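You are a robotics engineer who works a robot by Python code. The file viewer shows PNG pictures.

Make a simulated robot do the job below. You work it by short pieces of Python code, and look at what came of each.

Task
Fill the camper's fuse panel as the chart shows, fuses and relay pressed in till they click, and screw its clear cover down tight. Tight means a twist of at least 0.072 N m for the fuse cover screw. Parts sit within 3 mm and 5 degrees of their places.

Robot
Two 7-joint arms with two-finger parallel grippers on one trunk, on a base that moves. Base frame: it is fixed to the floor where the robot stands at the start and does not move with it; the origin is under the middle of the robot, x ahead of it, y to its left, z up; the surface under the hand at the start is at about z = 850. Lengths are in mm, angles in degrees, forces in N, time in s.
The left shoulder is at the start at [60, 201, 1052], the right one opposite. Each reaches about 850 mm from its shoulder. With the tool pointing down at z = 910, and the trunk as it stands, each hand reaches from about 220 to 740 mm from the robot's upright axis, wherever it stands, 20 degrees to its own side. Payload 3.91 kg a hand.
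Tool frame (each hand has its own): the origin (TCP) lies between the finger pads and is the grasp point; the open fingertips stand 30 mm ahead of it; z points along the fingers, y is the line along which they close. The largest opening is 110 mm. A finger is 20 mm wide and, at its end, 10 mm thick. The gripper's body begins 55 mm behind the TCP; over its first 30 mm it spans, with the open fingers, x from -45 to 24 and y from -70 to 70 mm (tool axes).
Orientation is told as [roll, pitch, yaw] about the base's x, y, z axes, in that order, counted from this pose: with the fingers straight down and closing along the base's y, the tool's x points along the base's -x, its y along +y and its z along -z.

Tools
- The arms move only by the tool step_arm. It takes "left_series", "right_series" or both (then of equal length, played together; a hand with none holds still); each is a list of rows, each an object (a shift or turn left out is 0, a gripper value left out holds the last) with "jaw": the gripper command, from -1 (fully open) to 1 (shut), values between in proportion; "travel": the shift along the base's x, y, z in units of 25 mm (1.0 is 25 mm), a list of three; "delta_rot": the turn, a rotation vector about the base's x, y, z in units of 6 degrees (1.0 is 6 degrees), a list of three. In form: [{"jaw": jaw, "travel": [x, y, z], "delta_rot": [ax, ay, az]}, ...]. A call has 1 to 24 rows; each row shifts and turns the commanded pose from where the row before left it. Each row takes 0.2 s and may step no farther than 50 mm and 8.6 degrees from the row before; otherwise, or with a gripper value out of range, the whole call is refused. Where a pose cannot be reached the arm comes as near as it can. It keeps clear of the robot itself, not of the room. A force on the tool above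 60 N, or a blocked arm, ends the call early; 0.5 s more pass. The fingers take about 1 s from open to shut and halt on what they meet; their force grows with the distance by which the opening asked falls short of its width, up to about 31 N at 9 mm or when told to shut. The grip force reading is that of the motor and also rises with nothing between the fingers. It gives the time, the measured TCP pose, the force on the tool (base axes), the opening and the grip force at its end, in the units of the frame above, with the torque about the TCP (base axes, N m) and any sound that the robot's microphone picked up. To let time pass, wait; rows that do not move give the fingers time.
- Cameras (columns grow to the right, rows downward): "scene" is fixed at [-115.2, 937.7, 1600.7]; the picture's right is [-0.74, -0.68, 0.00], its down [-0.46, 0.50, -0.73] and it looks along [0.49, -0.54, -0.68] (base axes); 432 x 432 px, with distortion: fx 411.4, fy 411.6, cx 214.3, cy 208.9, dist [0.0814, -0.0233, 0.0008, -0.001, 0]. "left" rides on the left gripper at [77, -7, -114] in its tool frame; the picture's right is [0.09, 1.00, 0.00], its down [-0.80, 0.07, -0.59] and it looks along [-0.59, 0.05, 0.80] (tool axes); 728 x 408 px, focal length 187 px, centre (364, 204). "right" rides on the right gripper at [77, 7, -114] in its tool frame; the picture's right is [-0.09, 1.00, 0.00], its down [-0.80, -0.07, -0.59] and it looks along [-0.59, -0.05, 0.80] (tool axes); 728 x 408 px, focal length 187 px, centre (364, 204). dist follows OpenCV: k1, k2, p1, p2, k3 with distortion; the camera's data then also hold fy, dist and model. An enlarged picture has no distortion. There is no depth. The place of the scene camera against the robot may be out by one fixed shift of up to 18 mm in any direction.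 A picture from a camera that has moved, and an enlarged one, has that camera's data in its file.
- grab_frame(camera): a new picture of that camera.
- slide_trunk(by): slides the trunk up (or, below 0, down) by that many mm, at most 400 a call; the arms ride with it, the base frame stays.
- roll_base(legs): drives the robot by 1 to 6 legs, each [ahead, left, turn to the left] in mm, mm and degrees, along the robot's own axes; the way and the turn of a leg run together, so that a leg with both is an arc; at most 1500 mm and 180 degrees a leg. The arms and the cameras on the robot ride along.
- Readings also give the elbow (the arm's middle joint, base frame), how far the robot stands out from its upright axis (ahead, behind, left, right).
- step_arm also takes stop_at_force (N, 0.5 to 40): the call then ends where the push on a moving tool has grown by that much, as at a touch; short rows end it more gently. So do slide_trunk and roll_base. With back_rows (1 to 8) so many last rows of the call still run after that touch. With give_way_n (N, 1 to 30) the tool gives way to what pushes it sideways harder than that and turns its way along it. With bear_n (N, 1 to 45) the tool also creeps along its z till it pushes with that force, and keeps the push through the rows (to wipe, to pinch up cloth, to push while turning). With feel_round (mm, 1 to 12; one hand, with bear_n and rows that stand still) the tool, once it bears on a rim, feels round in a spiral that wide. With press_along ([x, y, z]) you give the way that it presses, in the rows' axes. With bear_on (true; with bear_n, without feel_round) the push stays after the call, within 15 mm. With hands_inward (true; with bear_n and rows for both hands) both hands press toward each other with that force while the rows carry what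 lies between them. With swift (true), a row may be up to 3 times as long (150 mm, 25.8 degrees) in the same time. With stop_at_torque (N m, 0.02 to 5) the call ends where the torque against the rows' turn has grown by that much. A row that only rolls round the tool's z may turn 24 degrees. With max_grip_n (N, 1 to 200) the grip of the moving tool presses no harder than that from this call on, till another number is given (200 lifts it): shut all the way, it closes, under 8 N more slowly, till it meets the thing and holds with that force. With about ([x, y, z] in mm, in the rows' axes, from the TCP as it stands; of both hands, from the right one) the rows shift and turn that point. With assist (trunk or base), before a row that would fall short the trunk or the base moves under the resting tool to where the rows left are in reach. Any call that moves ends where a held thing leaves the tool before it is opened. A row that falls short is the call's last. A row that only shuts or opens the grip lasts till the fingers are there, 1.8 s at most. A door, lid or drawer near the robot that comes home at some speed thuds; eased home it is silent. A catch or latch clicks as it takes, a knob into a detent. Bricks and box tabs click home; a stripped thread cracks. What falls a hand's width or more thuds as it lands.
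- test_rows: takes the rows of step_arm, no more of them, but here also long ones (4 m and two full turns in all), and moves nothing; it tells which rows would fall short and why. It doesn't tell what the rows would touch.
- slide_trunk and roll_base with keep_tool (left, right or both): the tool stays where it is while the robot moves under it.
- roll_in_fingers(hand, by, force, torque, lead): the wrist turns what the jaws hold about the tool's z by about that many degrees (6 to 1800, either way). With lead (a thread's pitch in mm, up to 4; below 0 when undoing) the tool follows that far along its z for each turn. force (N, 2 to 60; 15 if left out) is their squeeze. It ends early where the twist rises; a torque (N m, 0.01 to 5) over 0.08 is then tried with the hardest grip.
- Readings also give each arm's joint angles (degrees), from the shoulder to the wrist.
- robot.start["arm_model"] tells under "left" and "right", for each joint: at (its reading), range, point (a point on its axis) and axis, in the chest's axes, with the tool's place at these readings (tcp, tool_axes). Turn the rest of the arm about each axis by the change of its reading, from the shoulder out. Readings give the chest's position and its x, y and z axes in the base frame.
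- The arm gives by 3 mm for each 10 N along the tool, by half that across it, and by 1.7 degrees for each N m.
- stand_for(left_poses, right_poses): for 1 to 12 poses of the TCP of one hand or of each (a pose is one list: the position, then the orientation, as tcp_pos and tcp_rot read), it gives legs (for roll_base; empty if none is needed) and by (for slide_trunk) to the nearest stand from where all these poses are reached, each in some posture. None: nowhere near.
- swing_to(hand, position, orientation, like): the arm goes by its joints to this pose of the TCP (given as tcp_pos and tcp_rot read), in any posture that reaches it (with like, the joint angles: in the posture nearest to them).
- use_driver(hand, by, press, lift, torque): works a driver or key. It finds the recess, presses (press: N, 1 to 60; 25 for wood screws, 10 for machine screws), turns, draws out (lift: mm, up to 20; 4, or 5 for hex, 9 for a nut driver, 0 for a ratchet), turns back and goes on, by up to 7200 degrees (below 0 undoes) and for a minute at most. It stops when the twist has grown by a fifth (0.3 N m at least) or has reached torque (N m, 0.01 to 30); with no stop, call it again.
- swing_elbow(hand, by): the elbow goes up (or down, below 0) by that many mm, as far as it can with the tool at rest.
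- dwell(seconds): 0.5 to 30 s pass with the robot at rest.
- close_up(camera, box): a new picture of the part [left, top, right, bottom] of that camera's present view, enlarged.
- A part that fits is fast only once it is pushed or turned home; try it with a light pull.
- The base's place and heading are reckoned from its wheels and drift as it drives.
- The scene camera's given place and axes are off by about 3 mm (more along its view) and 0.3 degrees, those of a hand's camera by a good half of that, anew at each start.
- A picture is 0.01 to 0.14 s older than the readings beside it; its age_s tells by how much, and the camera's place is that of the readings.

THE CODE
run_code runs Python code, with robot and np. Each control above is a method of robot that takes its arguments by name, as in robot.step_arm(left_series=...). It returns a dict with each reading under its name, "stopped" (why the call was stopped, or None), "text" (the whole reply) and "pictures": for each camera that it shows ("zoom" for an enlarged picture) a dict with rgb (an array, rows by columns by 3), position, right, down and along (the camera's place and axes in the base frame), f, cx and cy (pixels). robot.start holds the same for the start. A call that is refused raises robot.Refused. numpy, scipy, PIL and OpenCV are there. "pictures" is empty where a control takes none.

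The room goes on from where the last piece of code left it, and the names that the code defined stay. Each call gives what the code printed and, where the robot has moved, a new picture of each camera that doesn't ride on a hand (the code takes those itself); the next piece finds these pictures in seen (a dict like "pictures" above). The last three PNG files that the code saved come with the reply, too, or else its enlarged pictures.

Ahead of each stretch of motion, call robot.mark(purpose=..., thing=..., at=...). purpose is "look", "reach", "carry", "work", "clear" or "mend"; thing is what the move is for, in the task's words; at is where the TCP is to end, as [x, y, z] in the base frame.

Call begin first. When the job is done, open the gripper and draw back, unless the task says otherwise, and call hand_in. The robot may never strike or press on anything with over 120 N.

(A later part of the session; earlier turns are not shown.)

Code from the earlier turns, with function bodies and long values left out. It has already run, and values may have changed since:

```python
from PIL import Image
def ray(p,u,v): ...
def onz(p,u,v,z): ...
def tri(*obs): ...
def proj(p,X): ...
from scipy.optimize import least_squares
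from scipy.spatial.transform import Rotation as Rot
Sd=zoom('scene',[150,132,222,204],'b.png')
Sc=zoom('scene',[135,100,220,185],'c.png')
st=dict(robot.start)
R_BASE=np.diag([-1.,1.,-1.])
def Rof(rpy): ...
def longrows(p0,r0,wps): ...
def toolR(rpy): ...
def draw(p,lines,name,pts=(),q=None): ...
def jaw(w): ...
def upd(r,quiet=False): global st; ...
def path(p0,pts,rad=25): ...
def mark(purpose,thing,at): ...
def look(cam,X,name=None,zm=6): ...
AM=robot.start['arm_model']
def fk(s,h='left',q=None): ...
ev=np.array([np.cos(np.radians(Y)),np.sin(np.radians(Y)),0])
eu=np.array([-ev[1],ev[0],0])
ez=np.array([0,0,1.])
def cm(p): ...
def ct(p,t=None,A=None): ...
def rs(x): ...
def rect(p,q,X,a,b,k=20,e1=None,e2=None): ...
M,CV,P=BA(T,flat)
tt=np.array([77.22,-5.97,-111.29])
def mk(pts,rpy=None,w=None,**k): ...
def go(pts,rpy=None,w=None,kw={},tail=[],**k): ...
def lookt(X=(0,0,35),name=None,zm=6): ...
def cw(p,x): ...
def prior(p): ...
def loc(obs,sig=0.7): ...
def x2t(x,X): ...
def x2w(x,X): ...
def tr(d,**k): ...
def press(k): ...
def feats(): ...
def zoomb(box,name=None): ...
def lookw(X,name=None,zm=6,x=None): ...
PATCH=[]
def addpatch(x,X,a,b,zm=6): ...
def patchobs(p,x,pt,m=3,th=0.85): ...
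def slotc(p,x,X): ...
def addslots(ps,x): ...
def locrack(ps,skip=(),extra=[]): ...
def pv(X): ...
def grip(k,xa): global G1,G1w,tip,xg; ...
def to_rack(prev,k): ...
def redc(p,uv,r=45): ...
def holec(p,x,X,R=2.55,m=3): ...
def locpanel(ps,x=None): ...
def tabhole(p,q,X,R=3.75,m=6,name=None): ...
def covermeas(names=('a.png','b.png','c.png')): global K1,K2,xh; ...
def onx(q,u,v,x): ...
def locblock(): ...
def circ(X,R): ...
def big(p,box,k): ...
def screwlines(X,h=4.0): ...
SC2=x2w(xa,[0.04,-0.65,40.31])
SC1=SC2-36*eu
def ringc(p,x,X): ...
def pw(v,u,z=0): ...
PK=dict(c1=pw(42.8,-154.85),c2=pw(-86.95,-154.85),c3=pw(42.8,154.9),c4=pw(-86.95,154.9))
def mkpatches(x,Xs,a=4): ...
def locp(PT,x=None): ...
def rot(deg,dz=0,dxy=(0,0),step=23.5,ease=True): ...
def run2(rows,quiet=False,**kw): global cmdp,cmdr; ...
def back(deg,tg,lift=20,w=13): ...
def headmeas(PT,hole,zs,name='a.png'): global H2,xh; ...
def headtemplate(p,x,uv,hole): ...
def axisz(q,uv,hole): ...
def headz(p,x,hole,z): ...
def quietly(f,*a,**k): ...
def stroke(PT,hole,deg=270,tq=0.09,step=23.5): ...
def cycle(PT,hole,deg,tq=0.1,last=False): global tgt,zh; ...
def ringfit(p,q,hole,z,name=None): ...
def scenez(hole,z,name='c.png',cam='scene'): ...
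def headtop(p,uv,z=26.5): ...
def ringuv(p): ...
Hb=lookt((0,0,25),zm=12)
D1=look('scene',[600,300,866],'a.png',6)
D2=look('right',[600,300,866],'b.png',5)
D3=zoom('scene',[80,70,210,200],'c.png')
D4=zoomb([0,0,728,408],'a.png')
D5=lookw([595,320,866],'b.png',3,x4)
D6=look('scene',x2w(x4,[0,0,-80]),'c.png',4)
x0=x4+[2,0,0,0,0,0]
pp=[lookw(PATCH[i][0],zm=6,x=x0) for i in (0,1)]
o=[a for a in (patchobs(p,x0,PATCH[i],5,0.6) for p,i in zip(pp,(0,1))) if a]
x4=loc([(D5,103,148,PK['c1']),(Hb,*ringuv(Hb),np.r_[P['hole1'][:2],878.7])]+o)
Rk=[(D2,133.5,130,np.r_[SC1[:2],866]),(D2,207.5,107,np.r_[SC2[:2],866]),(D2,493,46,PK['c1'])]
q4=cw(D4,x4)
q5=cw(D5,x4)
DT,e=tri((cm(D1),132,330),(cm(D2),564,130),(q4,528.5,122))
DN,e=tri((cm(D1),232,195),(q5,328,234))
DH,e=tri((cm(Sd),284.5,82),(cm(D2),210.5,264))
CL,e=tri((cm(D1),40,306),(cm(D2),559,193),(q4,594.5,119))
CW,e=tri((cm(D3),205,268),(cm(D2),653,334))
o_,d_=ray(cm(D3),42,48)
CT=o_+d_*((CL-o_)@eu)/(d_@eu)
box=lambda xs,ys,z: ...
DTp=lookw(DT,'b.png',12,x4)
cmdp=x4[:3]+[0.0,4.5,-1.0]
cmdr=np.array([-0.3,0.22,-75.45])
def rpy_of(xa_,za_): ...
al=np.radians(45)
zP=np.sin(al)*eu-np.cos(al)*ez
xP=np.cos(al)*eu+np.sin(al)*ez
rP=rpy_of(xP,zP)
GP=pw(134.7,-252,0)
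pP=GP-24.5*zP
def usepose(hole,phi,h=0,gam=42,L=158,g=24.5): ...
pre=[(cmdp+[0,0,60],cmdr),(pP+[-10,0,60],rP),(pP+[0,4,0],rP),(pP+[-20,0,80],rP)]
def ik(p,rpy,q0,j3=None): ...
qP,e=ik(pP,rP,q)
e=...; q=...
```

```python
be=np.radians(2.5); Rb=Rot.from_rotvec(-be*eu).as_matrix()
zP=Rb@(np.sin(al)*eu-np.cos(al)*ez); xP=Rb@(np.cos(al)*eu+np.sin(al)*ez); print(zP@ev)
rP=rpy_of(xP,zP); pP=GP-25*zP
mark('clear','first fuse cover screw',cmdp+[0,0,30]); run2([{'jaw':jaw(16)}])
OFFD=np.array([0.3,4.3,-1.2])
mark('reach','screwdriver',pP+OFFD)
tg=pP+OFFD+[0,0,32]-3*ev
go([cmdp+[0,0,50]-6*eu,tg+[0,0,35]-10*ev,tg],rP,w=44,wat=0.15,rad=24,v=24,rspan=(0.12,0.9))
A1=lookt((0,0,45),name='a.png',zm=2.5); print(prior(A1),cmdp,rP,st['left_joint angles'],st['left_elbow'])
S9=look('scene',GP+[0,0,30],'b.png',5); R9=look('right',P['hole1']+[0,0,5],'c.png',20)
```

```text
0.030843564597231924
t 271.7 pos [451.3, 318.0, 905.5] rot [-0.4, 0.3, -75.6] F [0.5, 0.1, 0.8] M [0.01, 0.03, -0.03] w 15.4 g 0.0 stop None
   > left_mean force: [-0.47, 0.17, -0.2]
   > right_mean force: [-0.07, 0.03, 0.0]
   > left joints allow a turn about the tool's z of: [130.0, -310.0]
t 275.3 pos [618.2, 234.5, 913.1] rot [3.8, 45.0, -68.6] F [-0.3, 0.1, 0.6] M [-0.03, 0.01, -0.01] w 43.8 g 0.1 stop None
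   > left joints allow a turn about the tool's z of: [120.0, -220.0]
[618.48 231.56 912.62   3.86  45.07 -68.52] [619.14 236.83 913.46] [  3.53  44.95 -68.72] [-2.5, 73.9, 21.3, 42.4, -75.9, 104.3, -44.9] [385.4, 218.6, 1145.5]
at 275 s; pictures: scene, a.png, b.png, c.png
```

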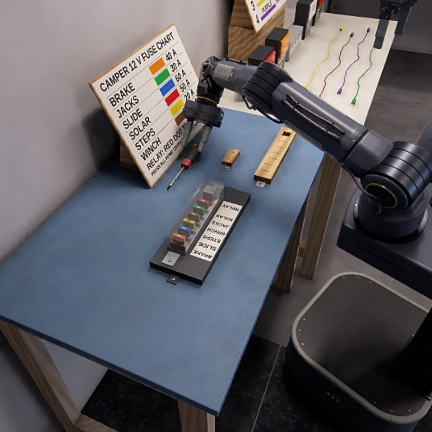

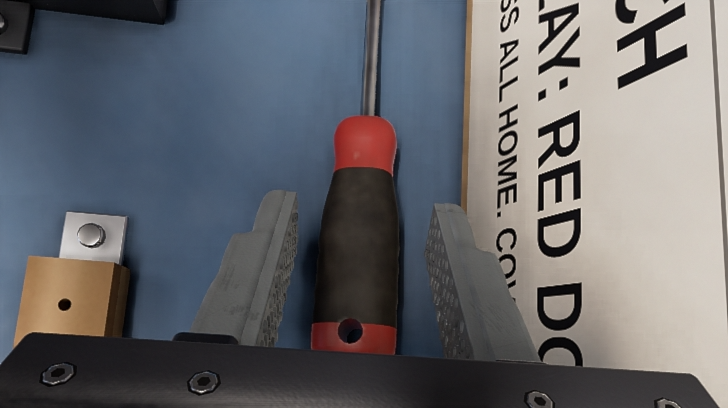

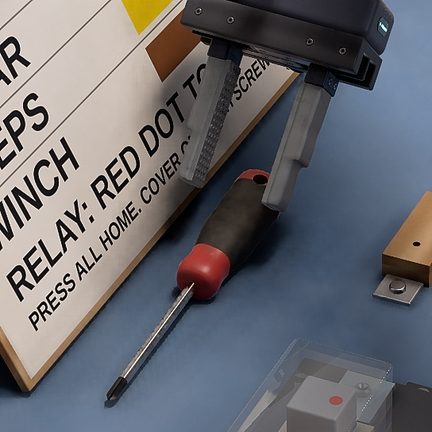

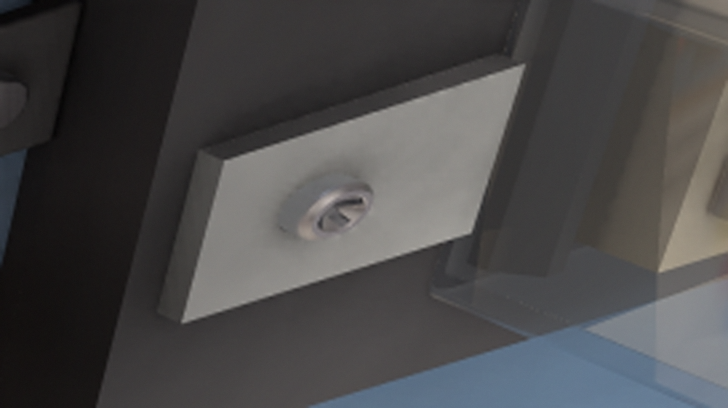

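```python
x0=prior(A1)
pp=[lookw(PATCH[i][0],zm=6,x=x0) for i in (0,)]
xa=loc([(A1,64.5,304.5,np.r_[SC2[:2],866]),(A1,166,23,np.r_[PK['c1'][:2],850.7])]); print('off',cmdp-xa[:3])
q=cw(A1,xa)
for (ul,ur,v_) in[(366,383,2),(362,380,112),(334,396,140),(333,394,170),(320,401,240),(315,399,290),(312,397,330)]:
    X=onz(q,(ul+ur)/2,v_,862); z=855.5+(-94-pv(X)[1])*0.056
    a,b=onz(q,ul,v_,z),onz(q,ur,v_,z); print(pv((a+b)/2),np.linalg.norm(a-b))
print([ (pv(a),e) for a,e in [tri((q,350,331),(cm(S9),260,178))]])
print('chart edge',pv(onz(q,466,100,855)))
DTq=lookw(DT,'a.png',10,xa); DTs=look('scene',DT,'b.png',24)
```

```text
loc [619.19 232.15 911.85   3.81  45.11 -68.44] n 2 rms px 0.55 prior [618.48 231.56 912.62   3.86  45.07 -68.52]
off [-0.05  4.68  1.61]
[ 133.09 -136.96  -12.61] 7.668900225735958
[ 134.54 -191.13   -9.72] 7.6711254191548965
[ 132.84 -204.28   -9.01] 25.991792880730447
[ 133.   -217.74   -8.28] 25.19341938653348
[ 133.61 -247.69   -6.62] 32.34638156359507
[ 133.47 -268.     -5.48] 32.749933731951614
[ 133.46 -283.58   -4.59] 32.52904390243907
[(array([ 130.87, -284.89,   12.17]), [0.48, 0.48])]
chart edge [ 177.33 -176.75  -15.7 ]
at 275 s; pictures: a.png, b.png
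```

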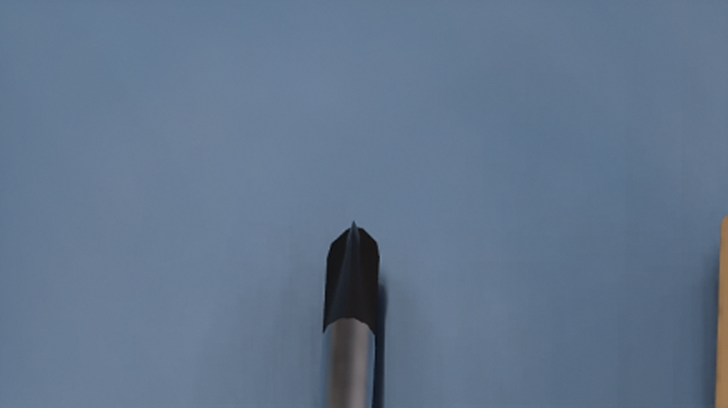

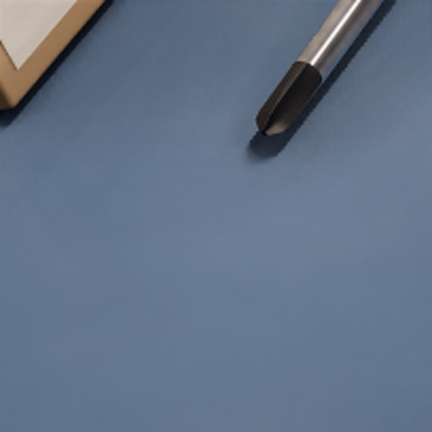

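```python
DT,e=tri((cw(DTq,xa),353.5,227),(cm(DTs),266,134),(cw(DTp,x4),357,225)); print(DT,e,pv(DT))
GP=pw(133.5,-253,0); GP[2]=866
pP=GP-23.5*zP; print(pP)
for g in(-1,1):
    print([(pP+np.array([xP,np.cross(zP,xP),zP]).T@np.array(X))[2] for X in[(-10,g*22,30),(-10,g*33,30)]])
cmdr=np.array([3.75,45.05,-68.55])
go([pP+[0.15,4.4,-0.6]],rP,n=6,kw=dict(stop_at_force=5))
G1=lookt((0,0,45),name='a.png',zm=2.5); x0=prior(G1); print(x0,proj(cw(G1,x0),np.r_[SC2[:2],866]),proj(cw(G1,x0),np.r_[PK['c1'][:2],850.7]))
S9=look('scene',GP+[0,0,30],'b.png',5); G2=lookw(DT,'c.png',10,x0)
```

```text
[564.9  398.25 855.81] [1.08, 0.45, 0.84] [133.21 -95.41 -14.89]
[620.57 233.18 882.6 ]
[np.float64(853.3842162364499), np.float64(852.9044029754313)]
[np.float64(855.3034692805247), np.float64(855.7832825415434)]
t 277.1 pos [619.6, 235.7, 882.8] rot [3.1, 44.8, -69.2] F [0.0, -0.2, 0.0] M [0.02, 0.04, -0.03] w 43.8 g 0.0 stop None
   > left joints allow a turn about the tool's z of: [120.0, -220.0]
[618.38 233.19 881.32   3.05  44.9  -69.15] [ 14.78 298.89] [140.41 -30.45]
at 277 s; pictures: scene, a.png, b.png, c.png
```

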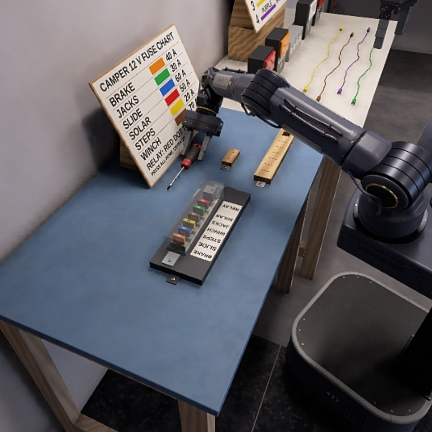

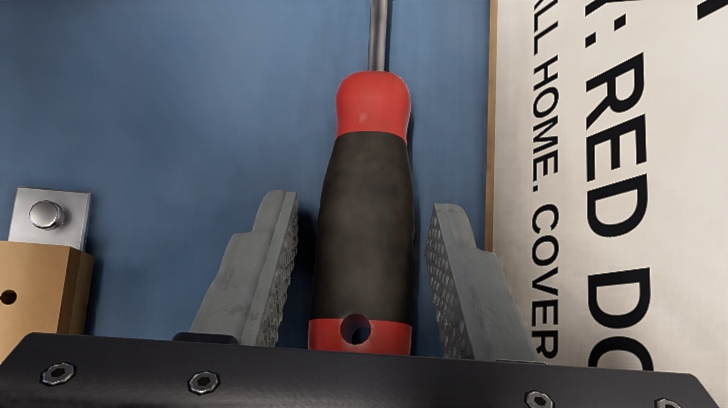

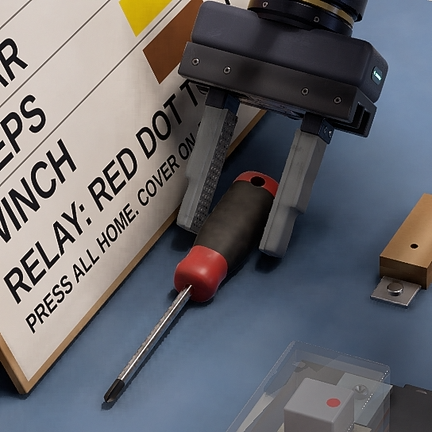

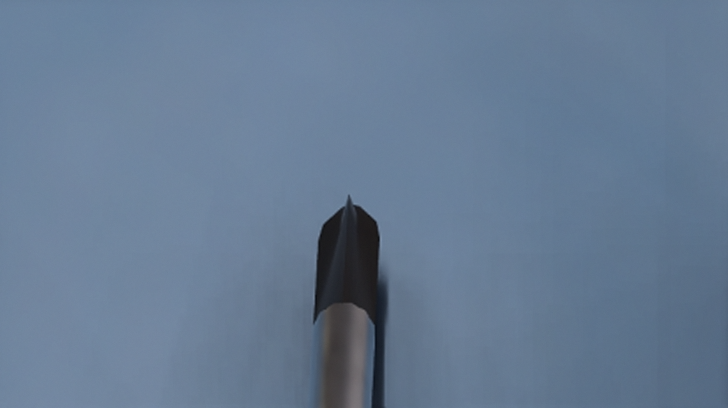

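```python
run2([{'jaw':1.0}])
PICK=(cmdp.copy(),cmdr.copy(),np.array(st['left_tcp_pos']),np.array(st['left_tcp_rot']))
G1=lookt((0,0,45),name='a.png',zm=2.5); x0=prior(G1)
g1=lookw(np.r_[SC2[:2],866],None,10,x0); g2=lookw(np.r_[PK['c1'][:2],850.7],None,10,x0); G2=lookw(DT,None,10,x0); g3=look('scene',DT+[0,0,10],None,24)
Image.fromarray(np.vstack([np.hstack([p['rgb'][54:354,214:514] for p in (g1,g2)]),np.hstack([G2['rgb'][54:354,214:514],g3['rgb'][:300,100:400]])]).astype(np.uint8)).save('b.png')
```

```text
t 278.7 pos [619.7, 235.2, 882.7] rot [2.9, 44.8, -69.1] F [1.3, 0.0, 0.4] M [-0.01, -0.02, 0.02] w 32.4 g 30.6 stop None
   > left_mean force: [0.12, -0.04, 0.18]
   > right_mean force: [0.06, 0.03, 0.21]
   > left joints allow a turn about the tool's z of: [120.0, -220.0]
at 279 s; pictures: scene, a.png, b.png
```

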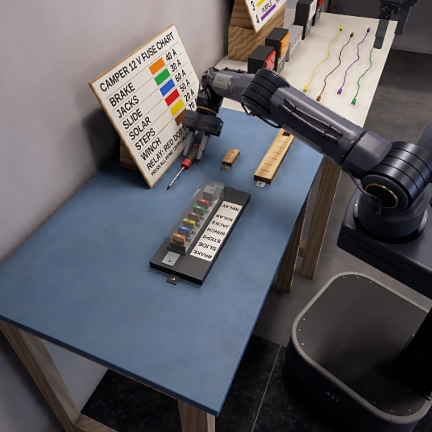

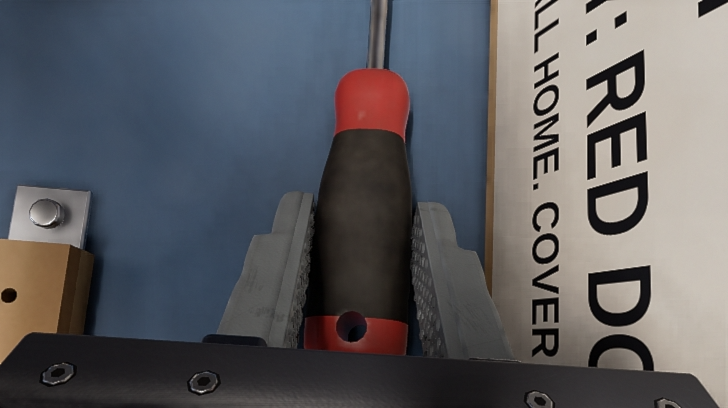

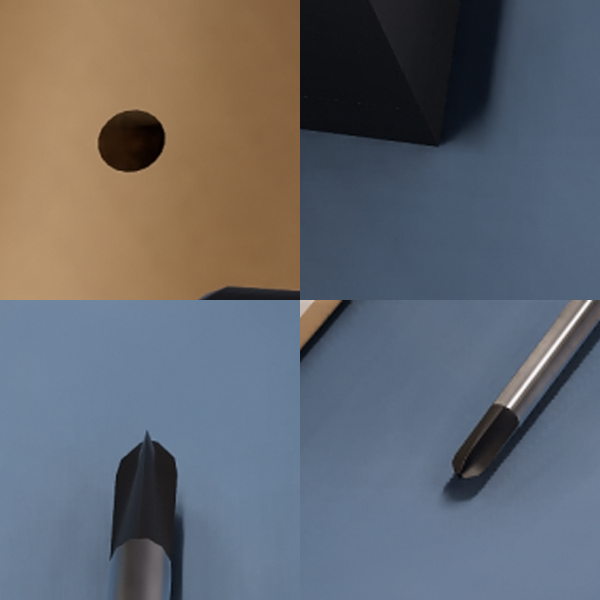

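```python
xg=loc([(g1,214+131.5,54+141,np.r_[SC2[:2],866]),(g2,214+138.5,54+145.5,np.r_[PK['c1'][:2],850.7])],sig=1.5)
X,e=tri((cw(G2,xg),360,193),(cm(g3),261,176)); DTt=x2t(xg,X); print(X,e,DTt)
Hc=pw(133.5,-284.9,0); Hc[2]=867.2; Hc=x2t(xg,Hc); print(Hc); Hc[1]=0
DA=(DTt-Hc)/np.linalg.norm(DTt-Hc); print(DA,np.degrees(np.arctan2(DA[0],DA[2])))
def drvR(phi):
    e=np.array([np.cos(np.radians(phi)),np.sin(np.radians(phi)),0])
    b=-np.array([0,0,1.]); b=b-(b@DA)*DA; b/=np.linalg.norm(b)
    return np.array([-ez,e,np.cross(-ez,e)]).T@np.array([DA,b,np.cross(DA,b)])
def drvpose(X,phi):
    R=drvR(phi); return np.array(X)-R@DTt,Rot.from_matrix(R@R_BASE).as_euler('xyz',degrees=True)
def trace(rows):
    p=cmdp.copy();R=Rof(cmdr)
    for r_ in rows:
        p=p+25*np.array(r_.get('travel',[0,0,0])); R=Rot.from_rotvec(np.radians(6*np.array(r_.get('delta_rot',[0,0,0]),float)))*R; A=R.as_matrix()@R_BASE
        pts=[p+A@np.array(X) for X in[(22,56,-55),(-22,56,-55),(-22,56,-100),(22,-56,-55),(105,20,-125),(0,50,-205),DTt]]
        cl=min((179.3+(X[2]-860)*0.472-pv(X)[0])*0.904 for X in pts)
        print('tcp',p.round(0),'tip(v,u,z)',pv(p+A@DTt).round(0),'chart clear %.0f'%cl)
p_,r_=drvpose(np.r_[P['hole1'][:2],900],165); p_=p_+[0,4.5,-1]
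rows=mk([cmdp+[0,0,70]-18*ev,p_+[0,0,25]+45*ev-35*eu,p_],r_,rad=45,v=22,rspan=(0.12,0.97))
trace(rows); print(robot.test_rows(left_series=rows)['text'])
```

```text
loc [620.55 233.3  881.8    2.98  44.91 -69.02] n 2 rms px 0.35 prior [619.1  233.22 881.71   3.02  44.86 -69.07]
[565.46 399.22 856.17] [0.16, 0.16] [105.6    0.61 141.67]
[-21.23   0.14  -0.53]
[0.67 0.   0.75] 41.72980440839861
tcp [620. 237. 887.] tip(v,u,z) [135. -91.  -9.] chart clear 15
tcp [616. 236. 901.] tip(v,u,z) [131. -91.   5.] chart clear 24
tcp [611. 234. 922.] tip(v,u,z) [124. -91.  24.] chart clear 38
tcp [603. 235. 943.] tip(v,u,z) [110. -92.  25.] chart clear 56
tcp [594. 239. 962.] tip(v,u,z) [ 95. -92.  25.] chart clear 74
tcp [583. 246. 979.] tip(v,u,z) [ 81. -92.  24.] chart clear 93
tcp [570. 254. 996.] tip(v,u,z) [ 69. -92.  22.] chart clear 111
tcp [ 558.  262. 1012.] tip(v,u,z) [ 58. -94.  22.] chart clear 124
tcp [ 546.  270. 1028.] tip(v,u,z) [ 49. -98.  24.] chart clear 133
tcp [ 534.  278. 1044.] tip(v,u,z) [  41. -103.   27.] chart clear 141
tcp [ 521.  287. 1060.] tip(v,u,z) [  35. -110.   32.] chart clear 148
tcp [ 509.  295. 1076.] tip(v,u,z) [  31. -117.   39.] chart clear 155
tcp [ 493.  304. 1088.] tip(v,u,z) [  25. -122.   45.] chart clear 163
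tcp [ 473.  313. 1090.] tip(v,u,z) [  18. -127.   44.] chart clear 169
tcp [ 454.  320. 1083.] tip(v,u,z) [  11. -134.   36.] chart clear 172
tcp [ 441.  324. 1077.] tip(v,u,z) [   5. -134.   30.] chart clear 175
tcp [ 437.  325. 1075.] tip(v,u,z) [   1. -132.   28.] chart clear 177
every row is in reach
at 279 s; pictures: scene
```

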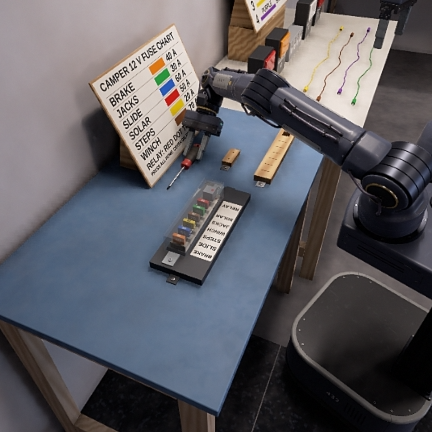

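```python
def tiprows(pts,rpy,n=None,rad=35,rspan=(0,1),v=20):
    R0=Rof(cmdr); t0=cmdp+R0.as_matrix()@R_BASE@DTt; Q,S=path(t0,pts,rad); rv=(Rof(rpy)*R0.inv()).as_rotvec()
    n=n or max(3,int(np.ceil(S[-1]/v))+2)
    while True:
        k=np.arange(n)+0.5; sp=np.minimum(1,np.minimum(k,n-k)/2.5); f=np.r_[0,np.cumsum(sp)]/sp.sum()
        X=np.array([np.interp(f*S[-1],S,Q[:,i]) for i in range(3)]).T; g=np.clip((f-rspan[0])/(rspan[1]-rspan[0]),0,1)
        Pp=np.array([X[i]-(Rot.from_rotvec(rv*g[i])*R0).as_matrix()@R_BASE@DTt for i in range(n+1)])
        if np.max(np.diff(g))*np.degrees(np.linalg.norm(rv))<8.0 and np.max(np.linalg.norm(np.diff(Pp,axis=0),axis=1))<45: break
        n+=1
    assert n<=24,n
    return [dict(tr(Pp[i+1]-Pp[i]),delta_rot=[float(a) for a in np.degrees(rv)*(g[i+1]-g[i])/6]) for i in range(n)]
cmdr=np.array([3.05,44.9,-69.0])
OFFU=np.array([0,4.5,-1.])
PHI=125; T1=np.r_[P['hole1'][:2],894]; p_,r_=drvpose(T1,PHI)
mark('carry','screwdriver to the relay-end cover screw',p_+OFFU-[0,0,18])
rows=tiprows([pw(122,-95,45)+OFFU,pw(75,-160,70)+OFFU,pw(2,-143,62)+OFFU,T1+OFFU],r_,rspan=(0.12,0.88))
trace(rows[::1]); t_=robot.test_rows(left_series=rows)['text']; print(t_); assert 'every row' in t_
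run2(rows)
U1=lookt(DTt,'a.png',8); U1w=lookt(DTt,'b.png',2); U2=look('right',T1,'c.png',12); print(prior(U1),cmdp,cmdr,st['left_joint angles'])
```

```text
tcp [620. 237. 885.] tip(v,u,z) [135. -91. -11.] chart clear 13
tcp [618. 237. 895.] tip(v,u,z) [133. -91.  -2.] chart clear 19
tcp [615. 236. 912.] tip(v,u,z) [130. -91.  14.] chart clear 29
tcp [612. 238. 950.] tip(v,u,z) [125. -93.  29.] chart clear 50
tcp [607. 238. 985.] tip(v,u,z) [ 118. -100.   42.] chart clear 73
tcp [ 600.  237. 1015.] tip(v,u,z) [ 110. -110.   51.] chart clear 89
tcp [ 592.  236. 1040.] tip(v,u,z) [ 101. -122.   56.] chart clear 100
tcp [ 582.  237. 1062.] tip(v,u,z) [  91. -135.   61.] chart clear 110
tcp [ 567.  242. 1081.] tip(v,u,z) [  79. -144.   64.] chart clear 123
tcp [ 546.  251. 1095.] tip(v,u,z) [  64. -149.   66.] chart clear 137
tcp [ 523.  267. 1104.] tip(v,u,z) [  48. -149.   66.] chart clear 152
tcp [ 497.  287. 1108.] tip(v,u,z) [  32. -145.   64.] chart clear 165
tcp [ 472.  307. 1107.] tip(v,u,z) [  17. -141.   60.] chart clear 177
tcp [ 449.  329. 1097.] tip(v,u,z) [   5. -137.   50.] chart clear 184
tcp [ 444.  332. 1082.] tip(v,u,z) [   2. -134.   35.] chart clear 180
tcp [ 443.  334. 1072.] tip(v,u,z) [   2. -132.   25.] chart clear 176
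tcp [ 443.  334. 1069.] tip(v,u,z) [   1. -132.   22.] chart clear 175
every row is in reach
t 283.2 pos [442.3, 331.0, 1069.9] rot [0.0, -41.7, -54.6] F [0.0, 0.1, -0.4] M [0.03, 0.01, -0.04] w 32.4 g 30.8 stop None
   > left joints allow a turn about the tool's z of: [150.0, -270.0]
[ 441.14  329.94 1069.64    0.04  -41.66  -54.6 ] [ 442.9   334.18 1069.02] [ -0.25 -41.73 -54.63] [88.4, 20.2, 74.5, 99.3, 1.8, 57.0, -77.6]
at 283 s; pictures: scene, a.png, b.png, c.png
```

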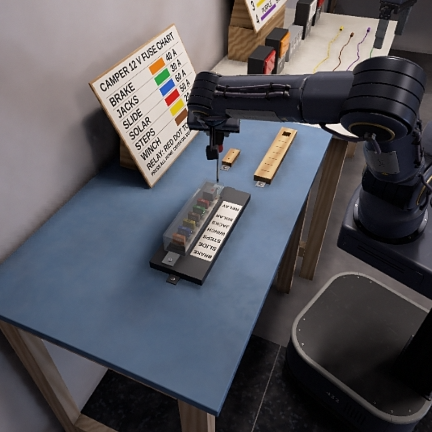

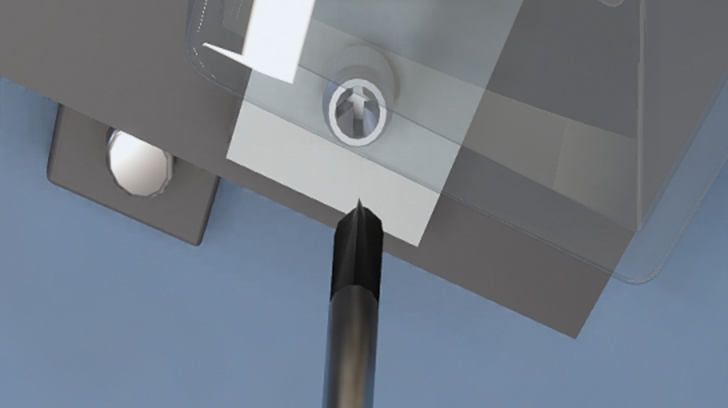

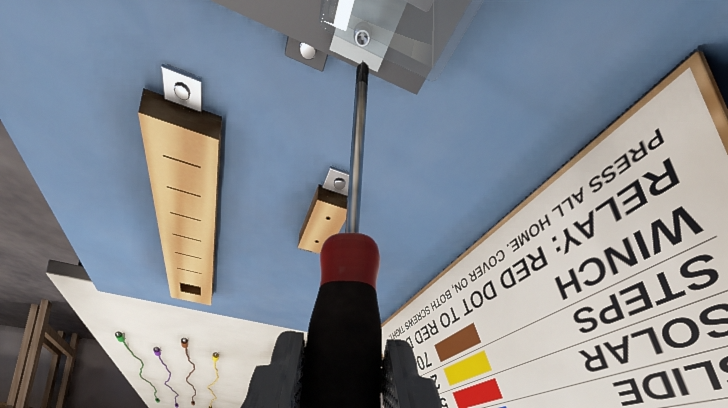

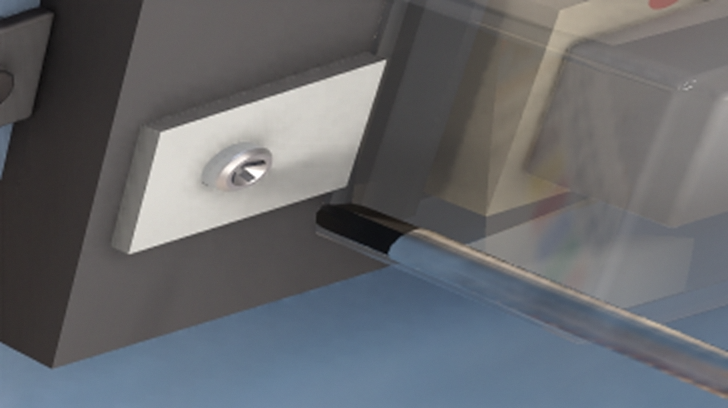

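```python
HD1=np.r_[P['hole1'][:2],878.7]
xh=loc([(U1,357.5,112.5,HD1),(U1,577,339,PK['c1']),(U1w,181.5,93,P['rbolt']),(U1w,328,218,np.r_[SC2[:2],866]),(U1w,139,109,P['rc1'])])
def aim(q,X,uv):
    q=dict(q); dd=np.array(uv)-proj(q,X); q['cx']+=dd[0]; q['cy']+=dd[1]; return q
X,e=tri((aim(cw(U1,xh),HD1,(357.5,112.5)),359,207.5),(aim(cm(U2),HD1,(248.5,174)),317,220)); print('tip-head',X-HD1,e,'model',x2w(xh,DTt)-HD1,x2t(xh,X),DTt,'off',cmdp-xh[:3])
# shaft direction from two image lines
def plane(q,a,b): return np.cross(ray(q,*a)[1],ray(q,*b)[1])
dd=np.cross(plane(cw(U1w,xh),(363,66),(355,232)),plane(cm(U2),(400,247),(728,374))); dd/=np.linalg.norm(dd)*np.sign(dd[2]); print('shaft up dir',np.degrees(dd[:2]),'model',np.degrees(-(toolR(xh[3:6])@DA)[:2]))
im,W=rect(U1,cw(U1,xh),HD1,5,5,k=40,e1=np.array([0,-1.,0]),e2=np.array([1.,0,0])); Image.fromarray(im).save('a.png')
U3=look('scene',HD1+[0,0,12],'b.png',16)
```

```text
loc [ 443.68  329.82 1068.81    0.01  -41.69  -54.49] n 5 rms px 1.17 prior [ 441.14  329.94 1069.64    0.04  -41.66  -54.6 ]
tip-head [ 1.99 -0.01 14.62] [0.94, 0.94] model [ 1.27  0.62 14.07] [104.54   0.83 141.89] [105.6    0.61 141.67] off [-0.78  4.36  0.22]
shaft up dir [-0.73  1.87] model [-0.14 -0.14]
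at 283 s; pictures: a.png, b.png
```

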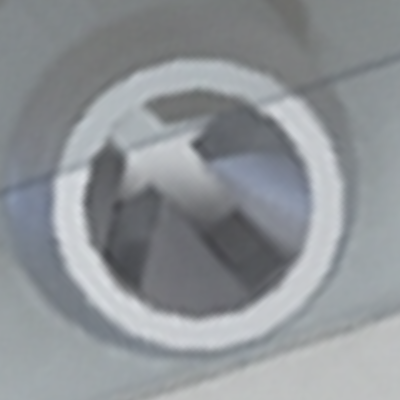

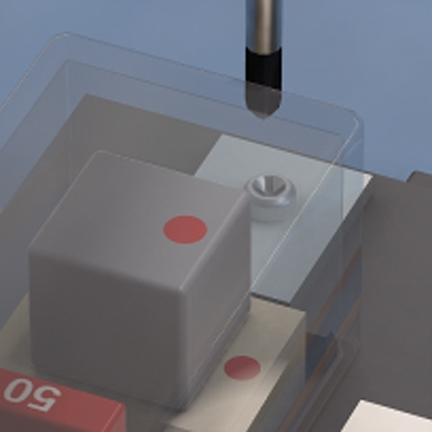

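```python
def tipt(p,uv):
    o,dd=ray(ct(p),*uv); return o+dd*np.linalg.norm(DTt-tt)
Xt=tipt(U1,(359,207.5)); print(Xt,x2w(xh,Xt)-HD1)
X,e=tri((aim(cw(U1,xh),HD1,(357.5,112.5)),359,207.5),(aim(cm(U2),HD1,(248.5,174)),316,220),(aim(cm(U3),HD1,(269.5,185)),263.5,116)); print(X-HD1,e)
U4=look('right',T1+[0,0,45],None,6); draw(aim(cm(U4),HD1,proj(cm(U4),HD1)+(np.array([248.5,174])-proj(cm(U2),HD1))/2),[[x2w(xh,Xt),x2w(xh,Xt-100*DA)]],'c.png')
DTt=Xt
d=HD1-x2w(xh,DTt)+[0,0,2.2]
go([cmdp+d+[0.4,0,-0.4]],None,n=4,kw=dict(stop_at_force=3))
def dviews(HD,side='right'):
    global U1,U2,U3
    U1=lookt(DTt,None,12); U2=look('right',HD+[0,0,3],None,20); U3=look('scene',HD+[0,0,10],None,24)
    def cut(p,uv):
        l,t=int(np.clip(uv[0]-120,0,p['rgb'].shape[1]-240)),int(np.clip(uv[1]-120,0,p['rgb'].shape[0]-240)); return big(p,(l,t,l+240,t+240),2)
    U1=cut(U1,(364,204)); U2=cut(cm(U2),proj(cm(U2),HD)); U3=cut(cm(U3),proj(cm(U3),HD))
    im=np.hstack([p['rgb'] for p in(U1,U2,U3)]); Image.fromarray(np.clip(255*(im/255.)**0.7,0,255).astype(np.uint8)).save('a.png')
dviews(HD1)
```

```text
[105.2    0.08 141.73] [ 1.03  0.03 14.3 ]
[ 1.89 -0.09 14.35] [0.74, 1.15, 0.41]
t 284.3 pos [440.9, 330.3, 1056.7] rot [0.0, -41.8, -54.5] F [0.3, 0.8, -0.6] M [0.01, 0.09, 0.01] w 32.4 g 30.8 stop None
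   > left joints allow a turn about the tool's z of: [150.0, -270.0]
at 284 s; pictures: scene, c.png, a.png
```

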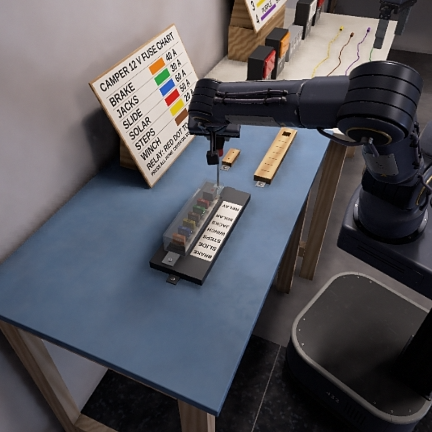

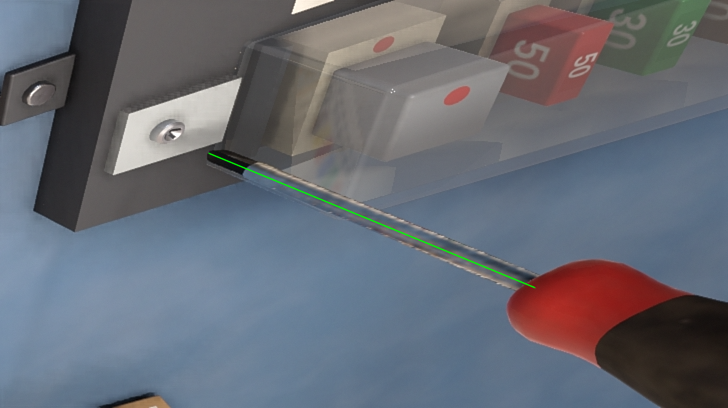

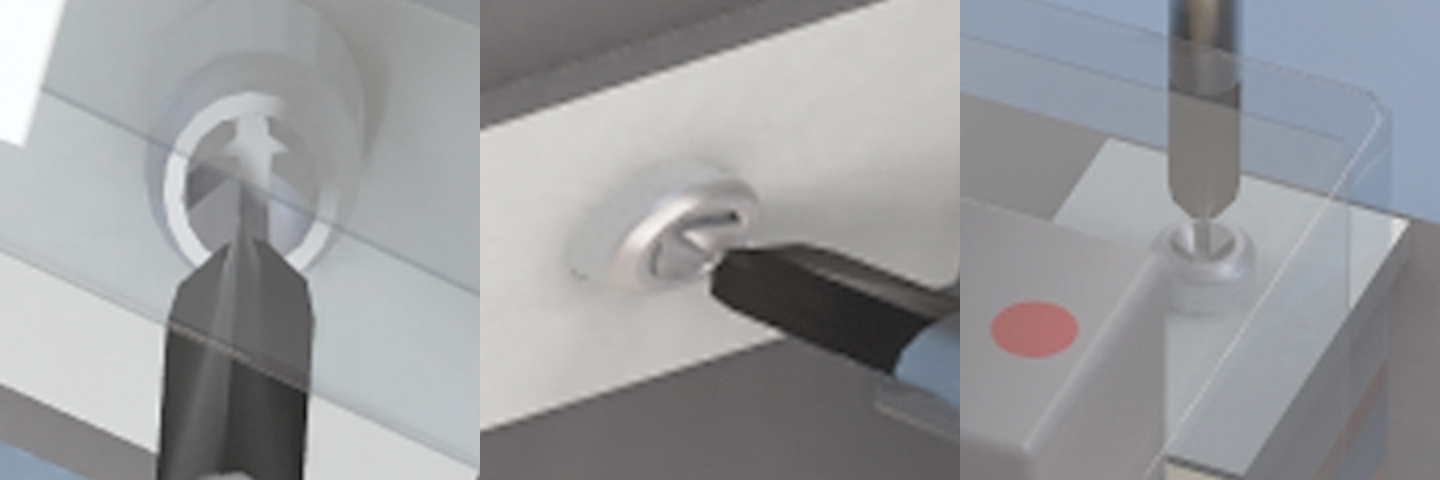

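```python
def tipoff(HD,a,b,c):
    x=prior(U1); x[:3]=HD-toolR(x[3:6])@DTt; ob=[]
    for q,(r_,t_),off in((cw(U1,x),a,0),(U2,b,480),(U3,c,960)):
        if r_: ob.append((aim(q,HD,(r_[0]-off,r_[1])),t_[0]-off,t_[1]))
    X,e=tri(*ob); print('tip-head',X-HD,e); return X-HD
o=tipoff(HD1,((252,187),(243,238)),((697,243),(718,268)),((1202,239),(1203,217)))
mark('work','tighten the relay-end cover screw with the screwdriver',cmdp-[0,0,6])
run2([tr([-o[0]*0.8,-o[1]*0.8,-0.5])]+[tr([0,0,-1.0])]*9,stop_at_force=7)
dviews(HD1)
```

```text
tip-head [ 0.38 -0.42  2.18] [0.33, 0.55, 0.26]
t 286.9 pos [440.6, 331.4, 1050.1] rot [0.1, -41.6, -54.5] F [-0.2, -0.8, 0.5] M [-0.04, 0.0, -0.05] w 32.4 g 31.4 stop stopped in row 10 (left hand): the force on the tool changed by as much as was asked; the commanded pose now lies on the row's line, as far along as the tool got
   > left joints allow a turn about the tool's z of: [140.0, -270.0]
   > stopped in row 10 (left hand): the force on the tool changed by as much as was asked; the commanded pose now lies on the row's line, as far along as the tool got
at 287 s; pictures: scene, a.png
```

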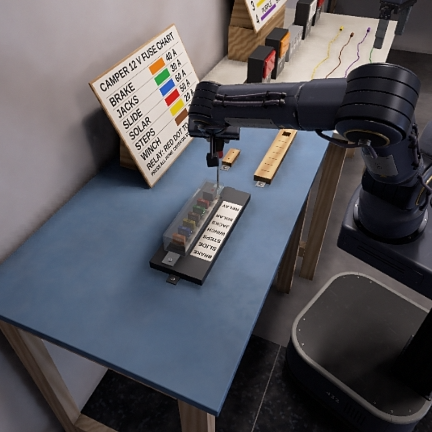

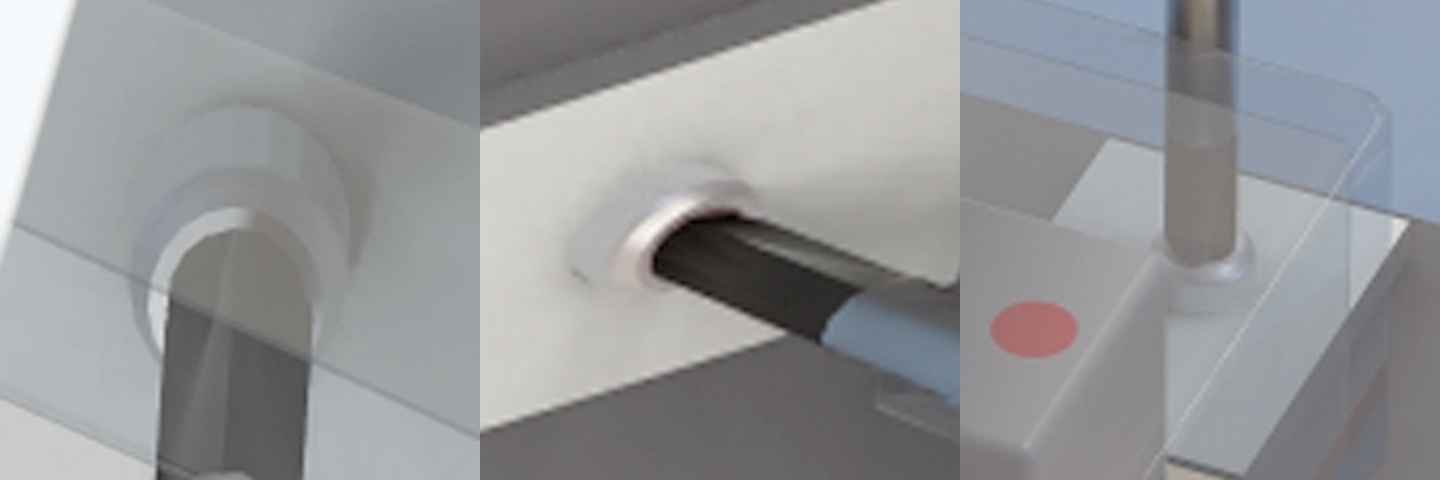

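```python
cmdp[2]=1049.7
def turnrows(deg,step=3):
    n=int(np.ceil(abs(deg)/step)); r=-(toolR(cmdr)@DTt); rows=[]
    for i in range(n):
        r2=Rot.from_rotvec([0,0,np.radians(deg/n)]).apply(r); rows.append(dict(tr(r2-r),delta_rot=[0,0,deg/n/6])); r=r2
    return rows
def twist():
    r=toolR(st['left_tcp_rot'])@DTt/1000; t=st['left_moment'][2]-np.cross(r,st['left_wrist_force'])[2]; print('twist %.3f'%t); return t
run2([tr([0,0,-1.5])]*3); twist()
run2(turnrows(-15),stop_at_torque=0.16); twist(); dviews(HD1)
```

```text
t 287.8 pos [440.5, 332.3, 1050.8] rot [0.2, -42.0, -54.7] F [0.0, 1.0, 13.0] M [0.06, 0.12, 0.01] w 32.4 g 31.6 stop None
   > left joints allow a turn about the tool's z of: [140.0, -270.0]
twist -0.000
t 289.2 pos [443.6, 335.4, 1051.4] rot [-0.2, -42.0, -64.5] F [-0.4, -0.8, 0.9] M [-0.03, 0.07, 0.0] w 32.4 g 31.2 stop stopped in row 5 (left hand): the torque grew by the amount asked; the commanded pose is now the measured one
   > left joints allow a turn about the tool's z of: [140.0, -280.0]
   > stopped in row 5 (left hand): the torque grew by the amount asked; the commanded pose is now the measured one
twist 0.012
at 289 s; pictures: scene, a.png
```

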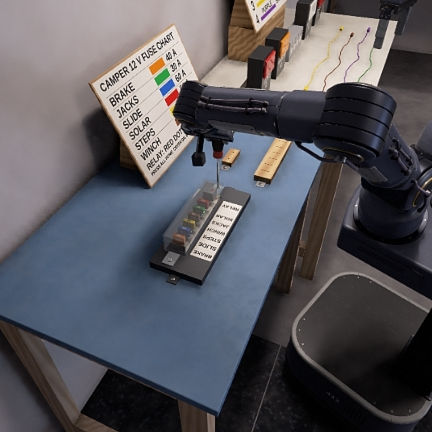

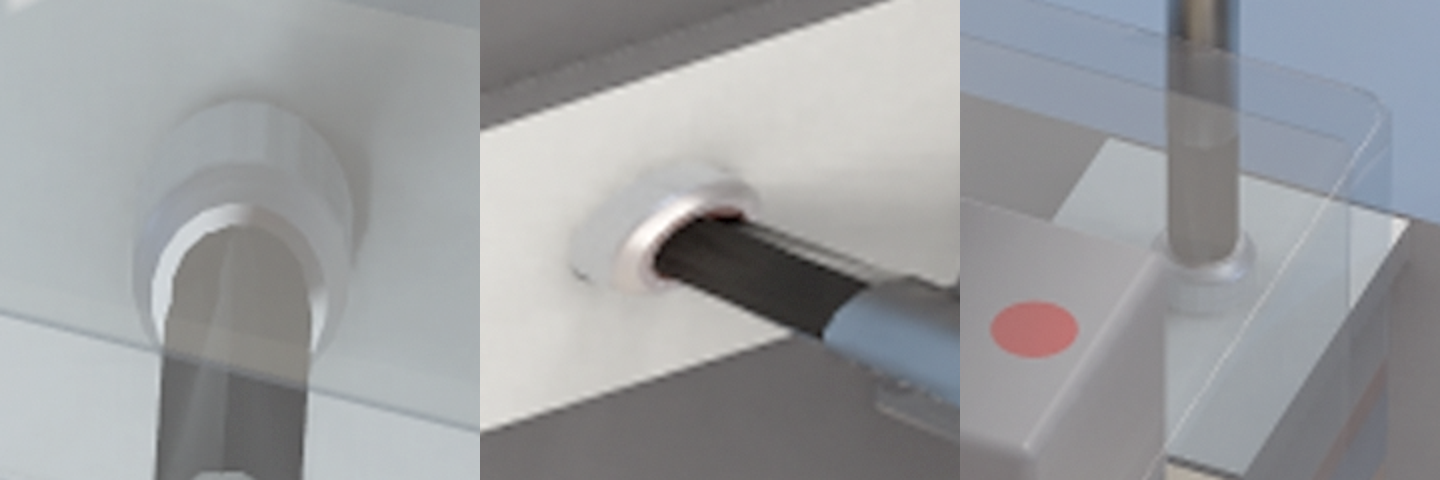

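```python
cmdp=np.array(st['left_tcp_pos'])+[1.3,2.6,-0.6]
r=run2([tr([0,0,-2.0])]*2+turnrows(-2.4,1.2)+[{}]); t=twist()
for i in range(3):
    if t>=0.11 or r['stopped'] or 'heard' in r['text']: break
    r=run2(turnrows(-1.6,0.8)+[{}]); t=twist()
dviews(HD1)
```

```text
t 290.3 pos [443.1, 334.7, 1050.9] rot [0.1, -42.3, -66.6] F [-1.9, -0.2, 11.3] M [-0.16, 0.24, 0.09] w 32.4 g 31.1 stop None
   > left joints allow a turn about the tool's z of: [130.0, -280.0]
twist 0.122
at 290 s; pictures: scene, a.png
```

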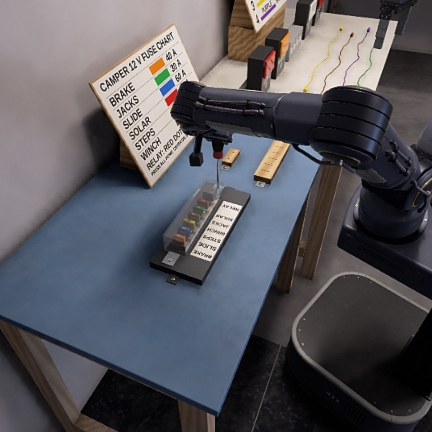

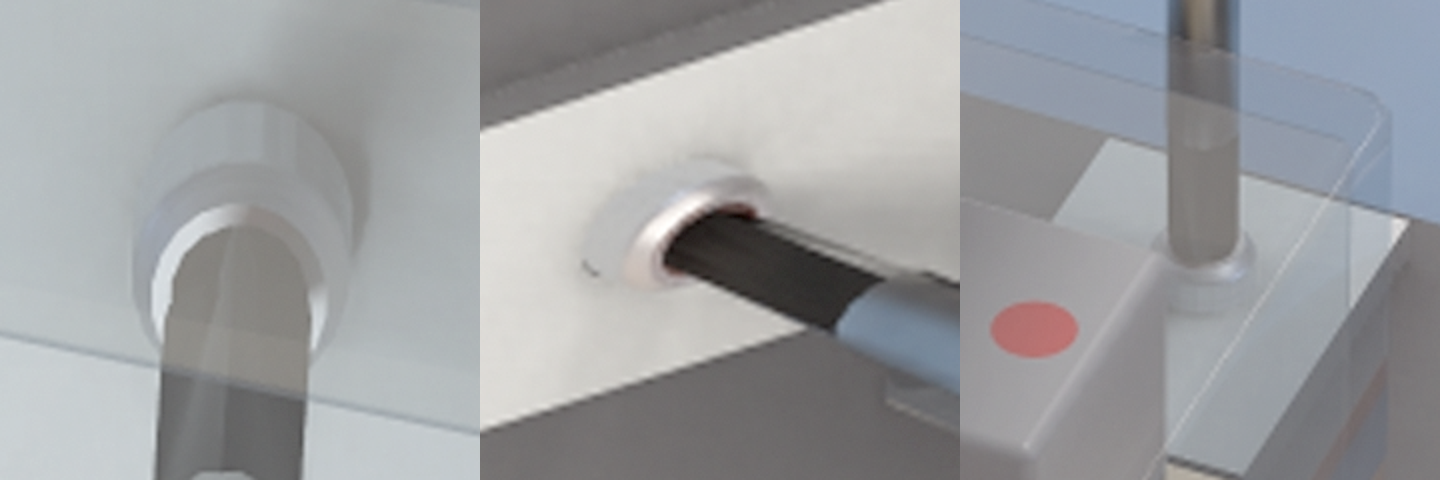

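```python
for i in range(2): upd(robot.dwell(seconds=0.5)); twist()
PHI=208.6; HD2=np.array([364.2,574.45,878.7]); T2=HD2+[0,0,14]; p_,r_=drvpose(T2,PHI)
t0=cmdp+toolR(cmdr)@DTt; print(t0-HD1,cmdr)
rows=tiprows([np.r_[t0[:2],965],pw(0,146,95)+OFFU,T2+OFFU],r_,rspan=(0.1,0.85),v=26,rad=30)
trace(rows); print(robot.test_rows(left_series=rows)['text'])
```

```text
t 290.8 pos [443.1, 334.7, 1050.9] rot [0.1, -42.3, -66.7] F [-2.3, 0.0, 11.6] M [-0.08, 0.25, 0.14] w 32.4 g 31.7 stop None
   > left_mean force: [-1.9, 0.49, 11.31]
   > right_mean force: [-0.13, -0.45, 0.12]
twist 0.177
t 291.3 pos [443.1, 334.6, 1050.9] rot [0.0, -42.2, -66.6] F [-1.4, 0.8, 10.2] M [-0.11, 0.3, 0.1] w 32.4 g 30.7 stop None
   > left_mean force: [-1.66, 0.62, 11.02]
   > right_mean force: [0.06, -0.48, 0.05]
twist 0.117
[-0.17  5.73 -7.62] [ -0.2 -42.  -66.9]
tcp [ 446.  338. 1052.] tip(v,u,z) [   2. -130.    5.] chart clear 167
tcp [ 446.  338. 1067.] tip(v,u,z) [   2. -130.   21.] chart clear 174
tcp [ 445.  338. 1093.] tip(v,u,z) [   2. -130.   46.] chart clear 185
tcp [ 443.  338. 1118.] tip(v,u,z) [   2. -130.   72.] chart clear 196
tcp [ 437.  350. 1138.] tip(v,u,z) [   2. -116.   92.] chart clear 204
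tcp [ 427.  372. 1141.] tip(v,u,z) [  2. -90.  94.] chart clear 205
tcp [ 417.  395. 1141.] tip(v,u,z) [  2. -65.  94.] chart clear 205
tcp [ 408.  417. 1141.] tip(v,u,z) [  2. -39.  94.] chart clear 205
tcp [ 399.  439. 1141.] tip(v,u,z) [  2. -14.  94.] chart clear 205
tcp [ 390.  461. 1141.] tip(v,u,z) [ 2. 12. 94.] chart clear 205
tcp [ 382.  483. 1141.] tip(v,u,z) [ 2. 37. 94.] chart clear 205
tcp [ 373.  505. 1141.] tip(v,u,z) [ 2. 63. 94.] chart clear 205
tcp [ 365.  527. 1141.] tip(v,u,z) [ 2. 88. 94.] chart clear 205
tcp [ 358.  549. 1141.] tip(v,u,z) [  1. 114.  94.] chart clear 205
tcp [ 350.  571. 1136.] tip(v,u,z) [  1. 138.  89.] chart clear 203
tcp [ 348.  578. 1113.] tip(v,u,z) [  1. 146.  67.] chart clear 194
tcp [ 349.  574. 1088.] tip(v,u,z) [  1. 143.  41.] chart clear 183
tcp [ 350.  572. 1073.] tip(v,u,z) [  1. 141.  26.] chart clear 177
tcp [ 350.  572. 1067.] tip(v,u,z) [  1. 140.  21.] chart clear 174
every row is in reach
at 291 s; pictures: scene
```

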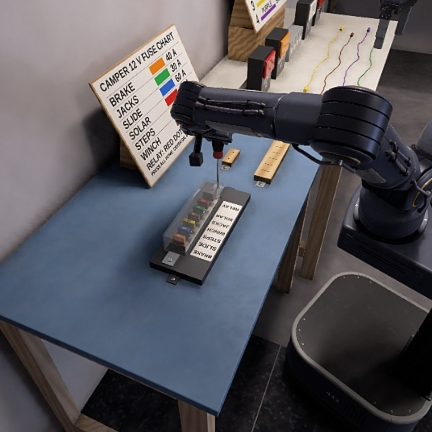

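```python
mark('carry','screwdriver to the BRAKE-end cover screw',p_+OFFU-[0,0,18])
run2(rows); print(st['left_joint angles'])
V1=lookt(DTt,'a.png',8); V1w=lookt(DTt,'b.png',2); V3=look('scene',HD2+[0,0,15],'c.png',14); print(prior(V1),cmdp,cmdr)
```

```text
t 295.5 pos [347.9, 569.3, 1066.6] rot [0.1, -41.8, 28.9] F [0.7, -0.4, -1.0] M [0.0, 0.02, -0.03] w 32.5 g 31.3 stop None
   > left joints allow a turn about the tool's z of: [120.0, -240.0]
[106.9, -5.7, 49.7, 107.9, 32.7, 25.6, -56.5]
[ 349.87  567.3  1067.22    0.11  -41.66   28.81] [ 350.09  571.75 1067.49] [ -0.25 -41.73  28.97]
at 296 s; pictures: scene, a.png, b.png, c.png
```

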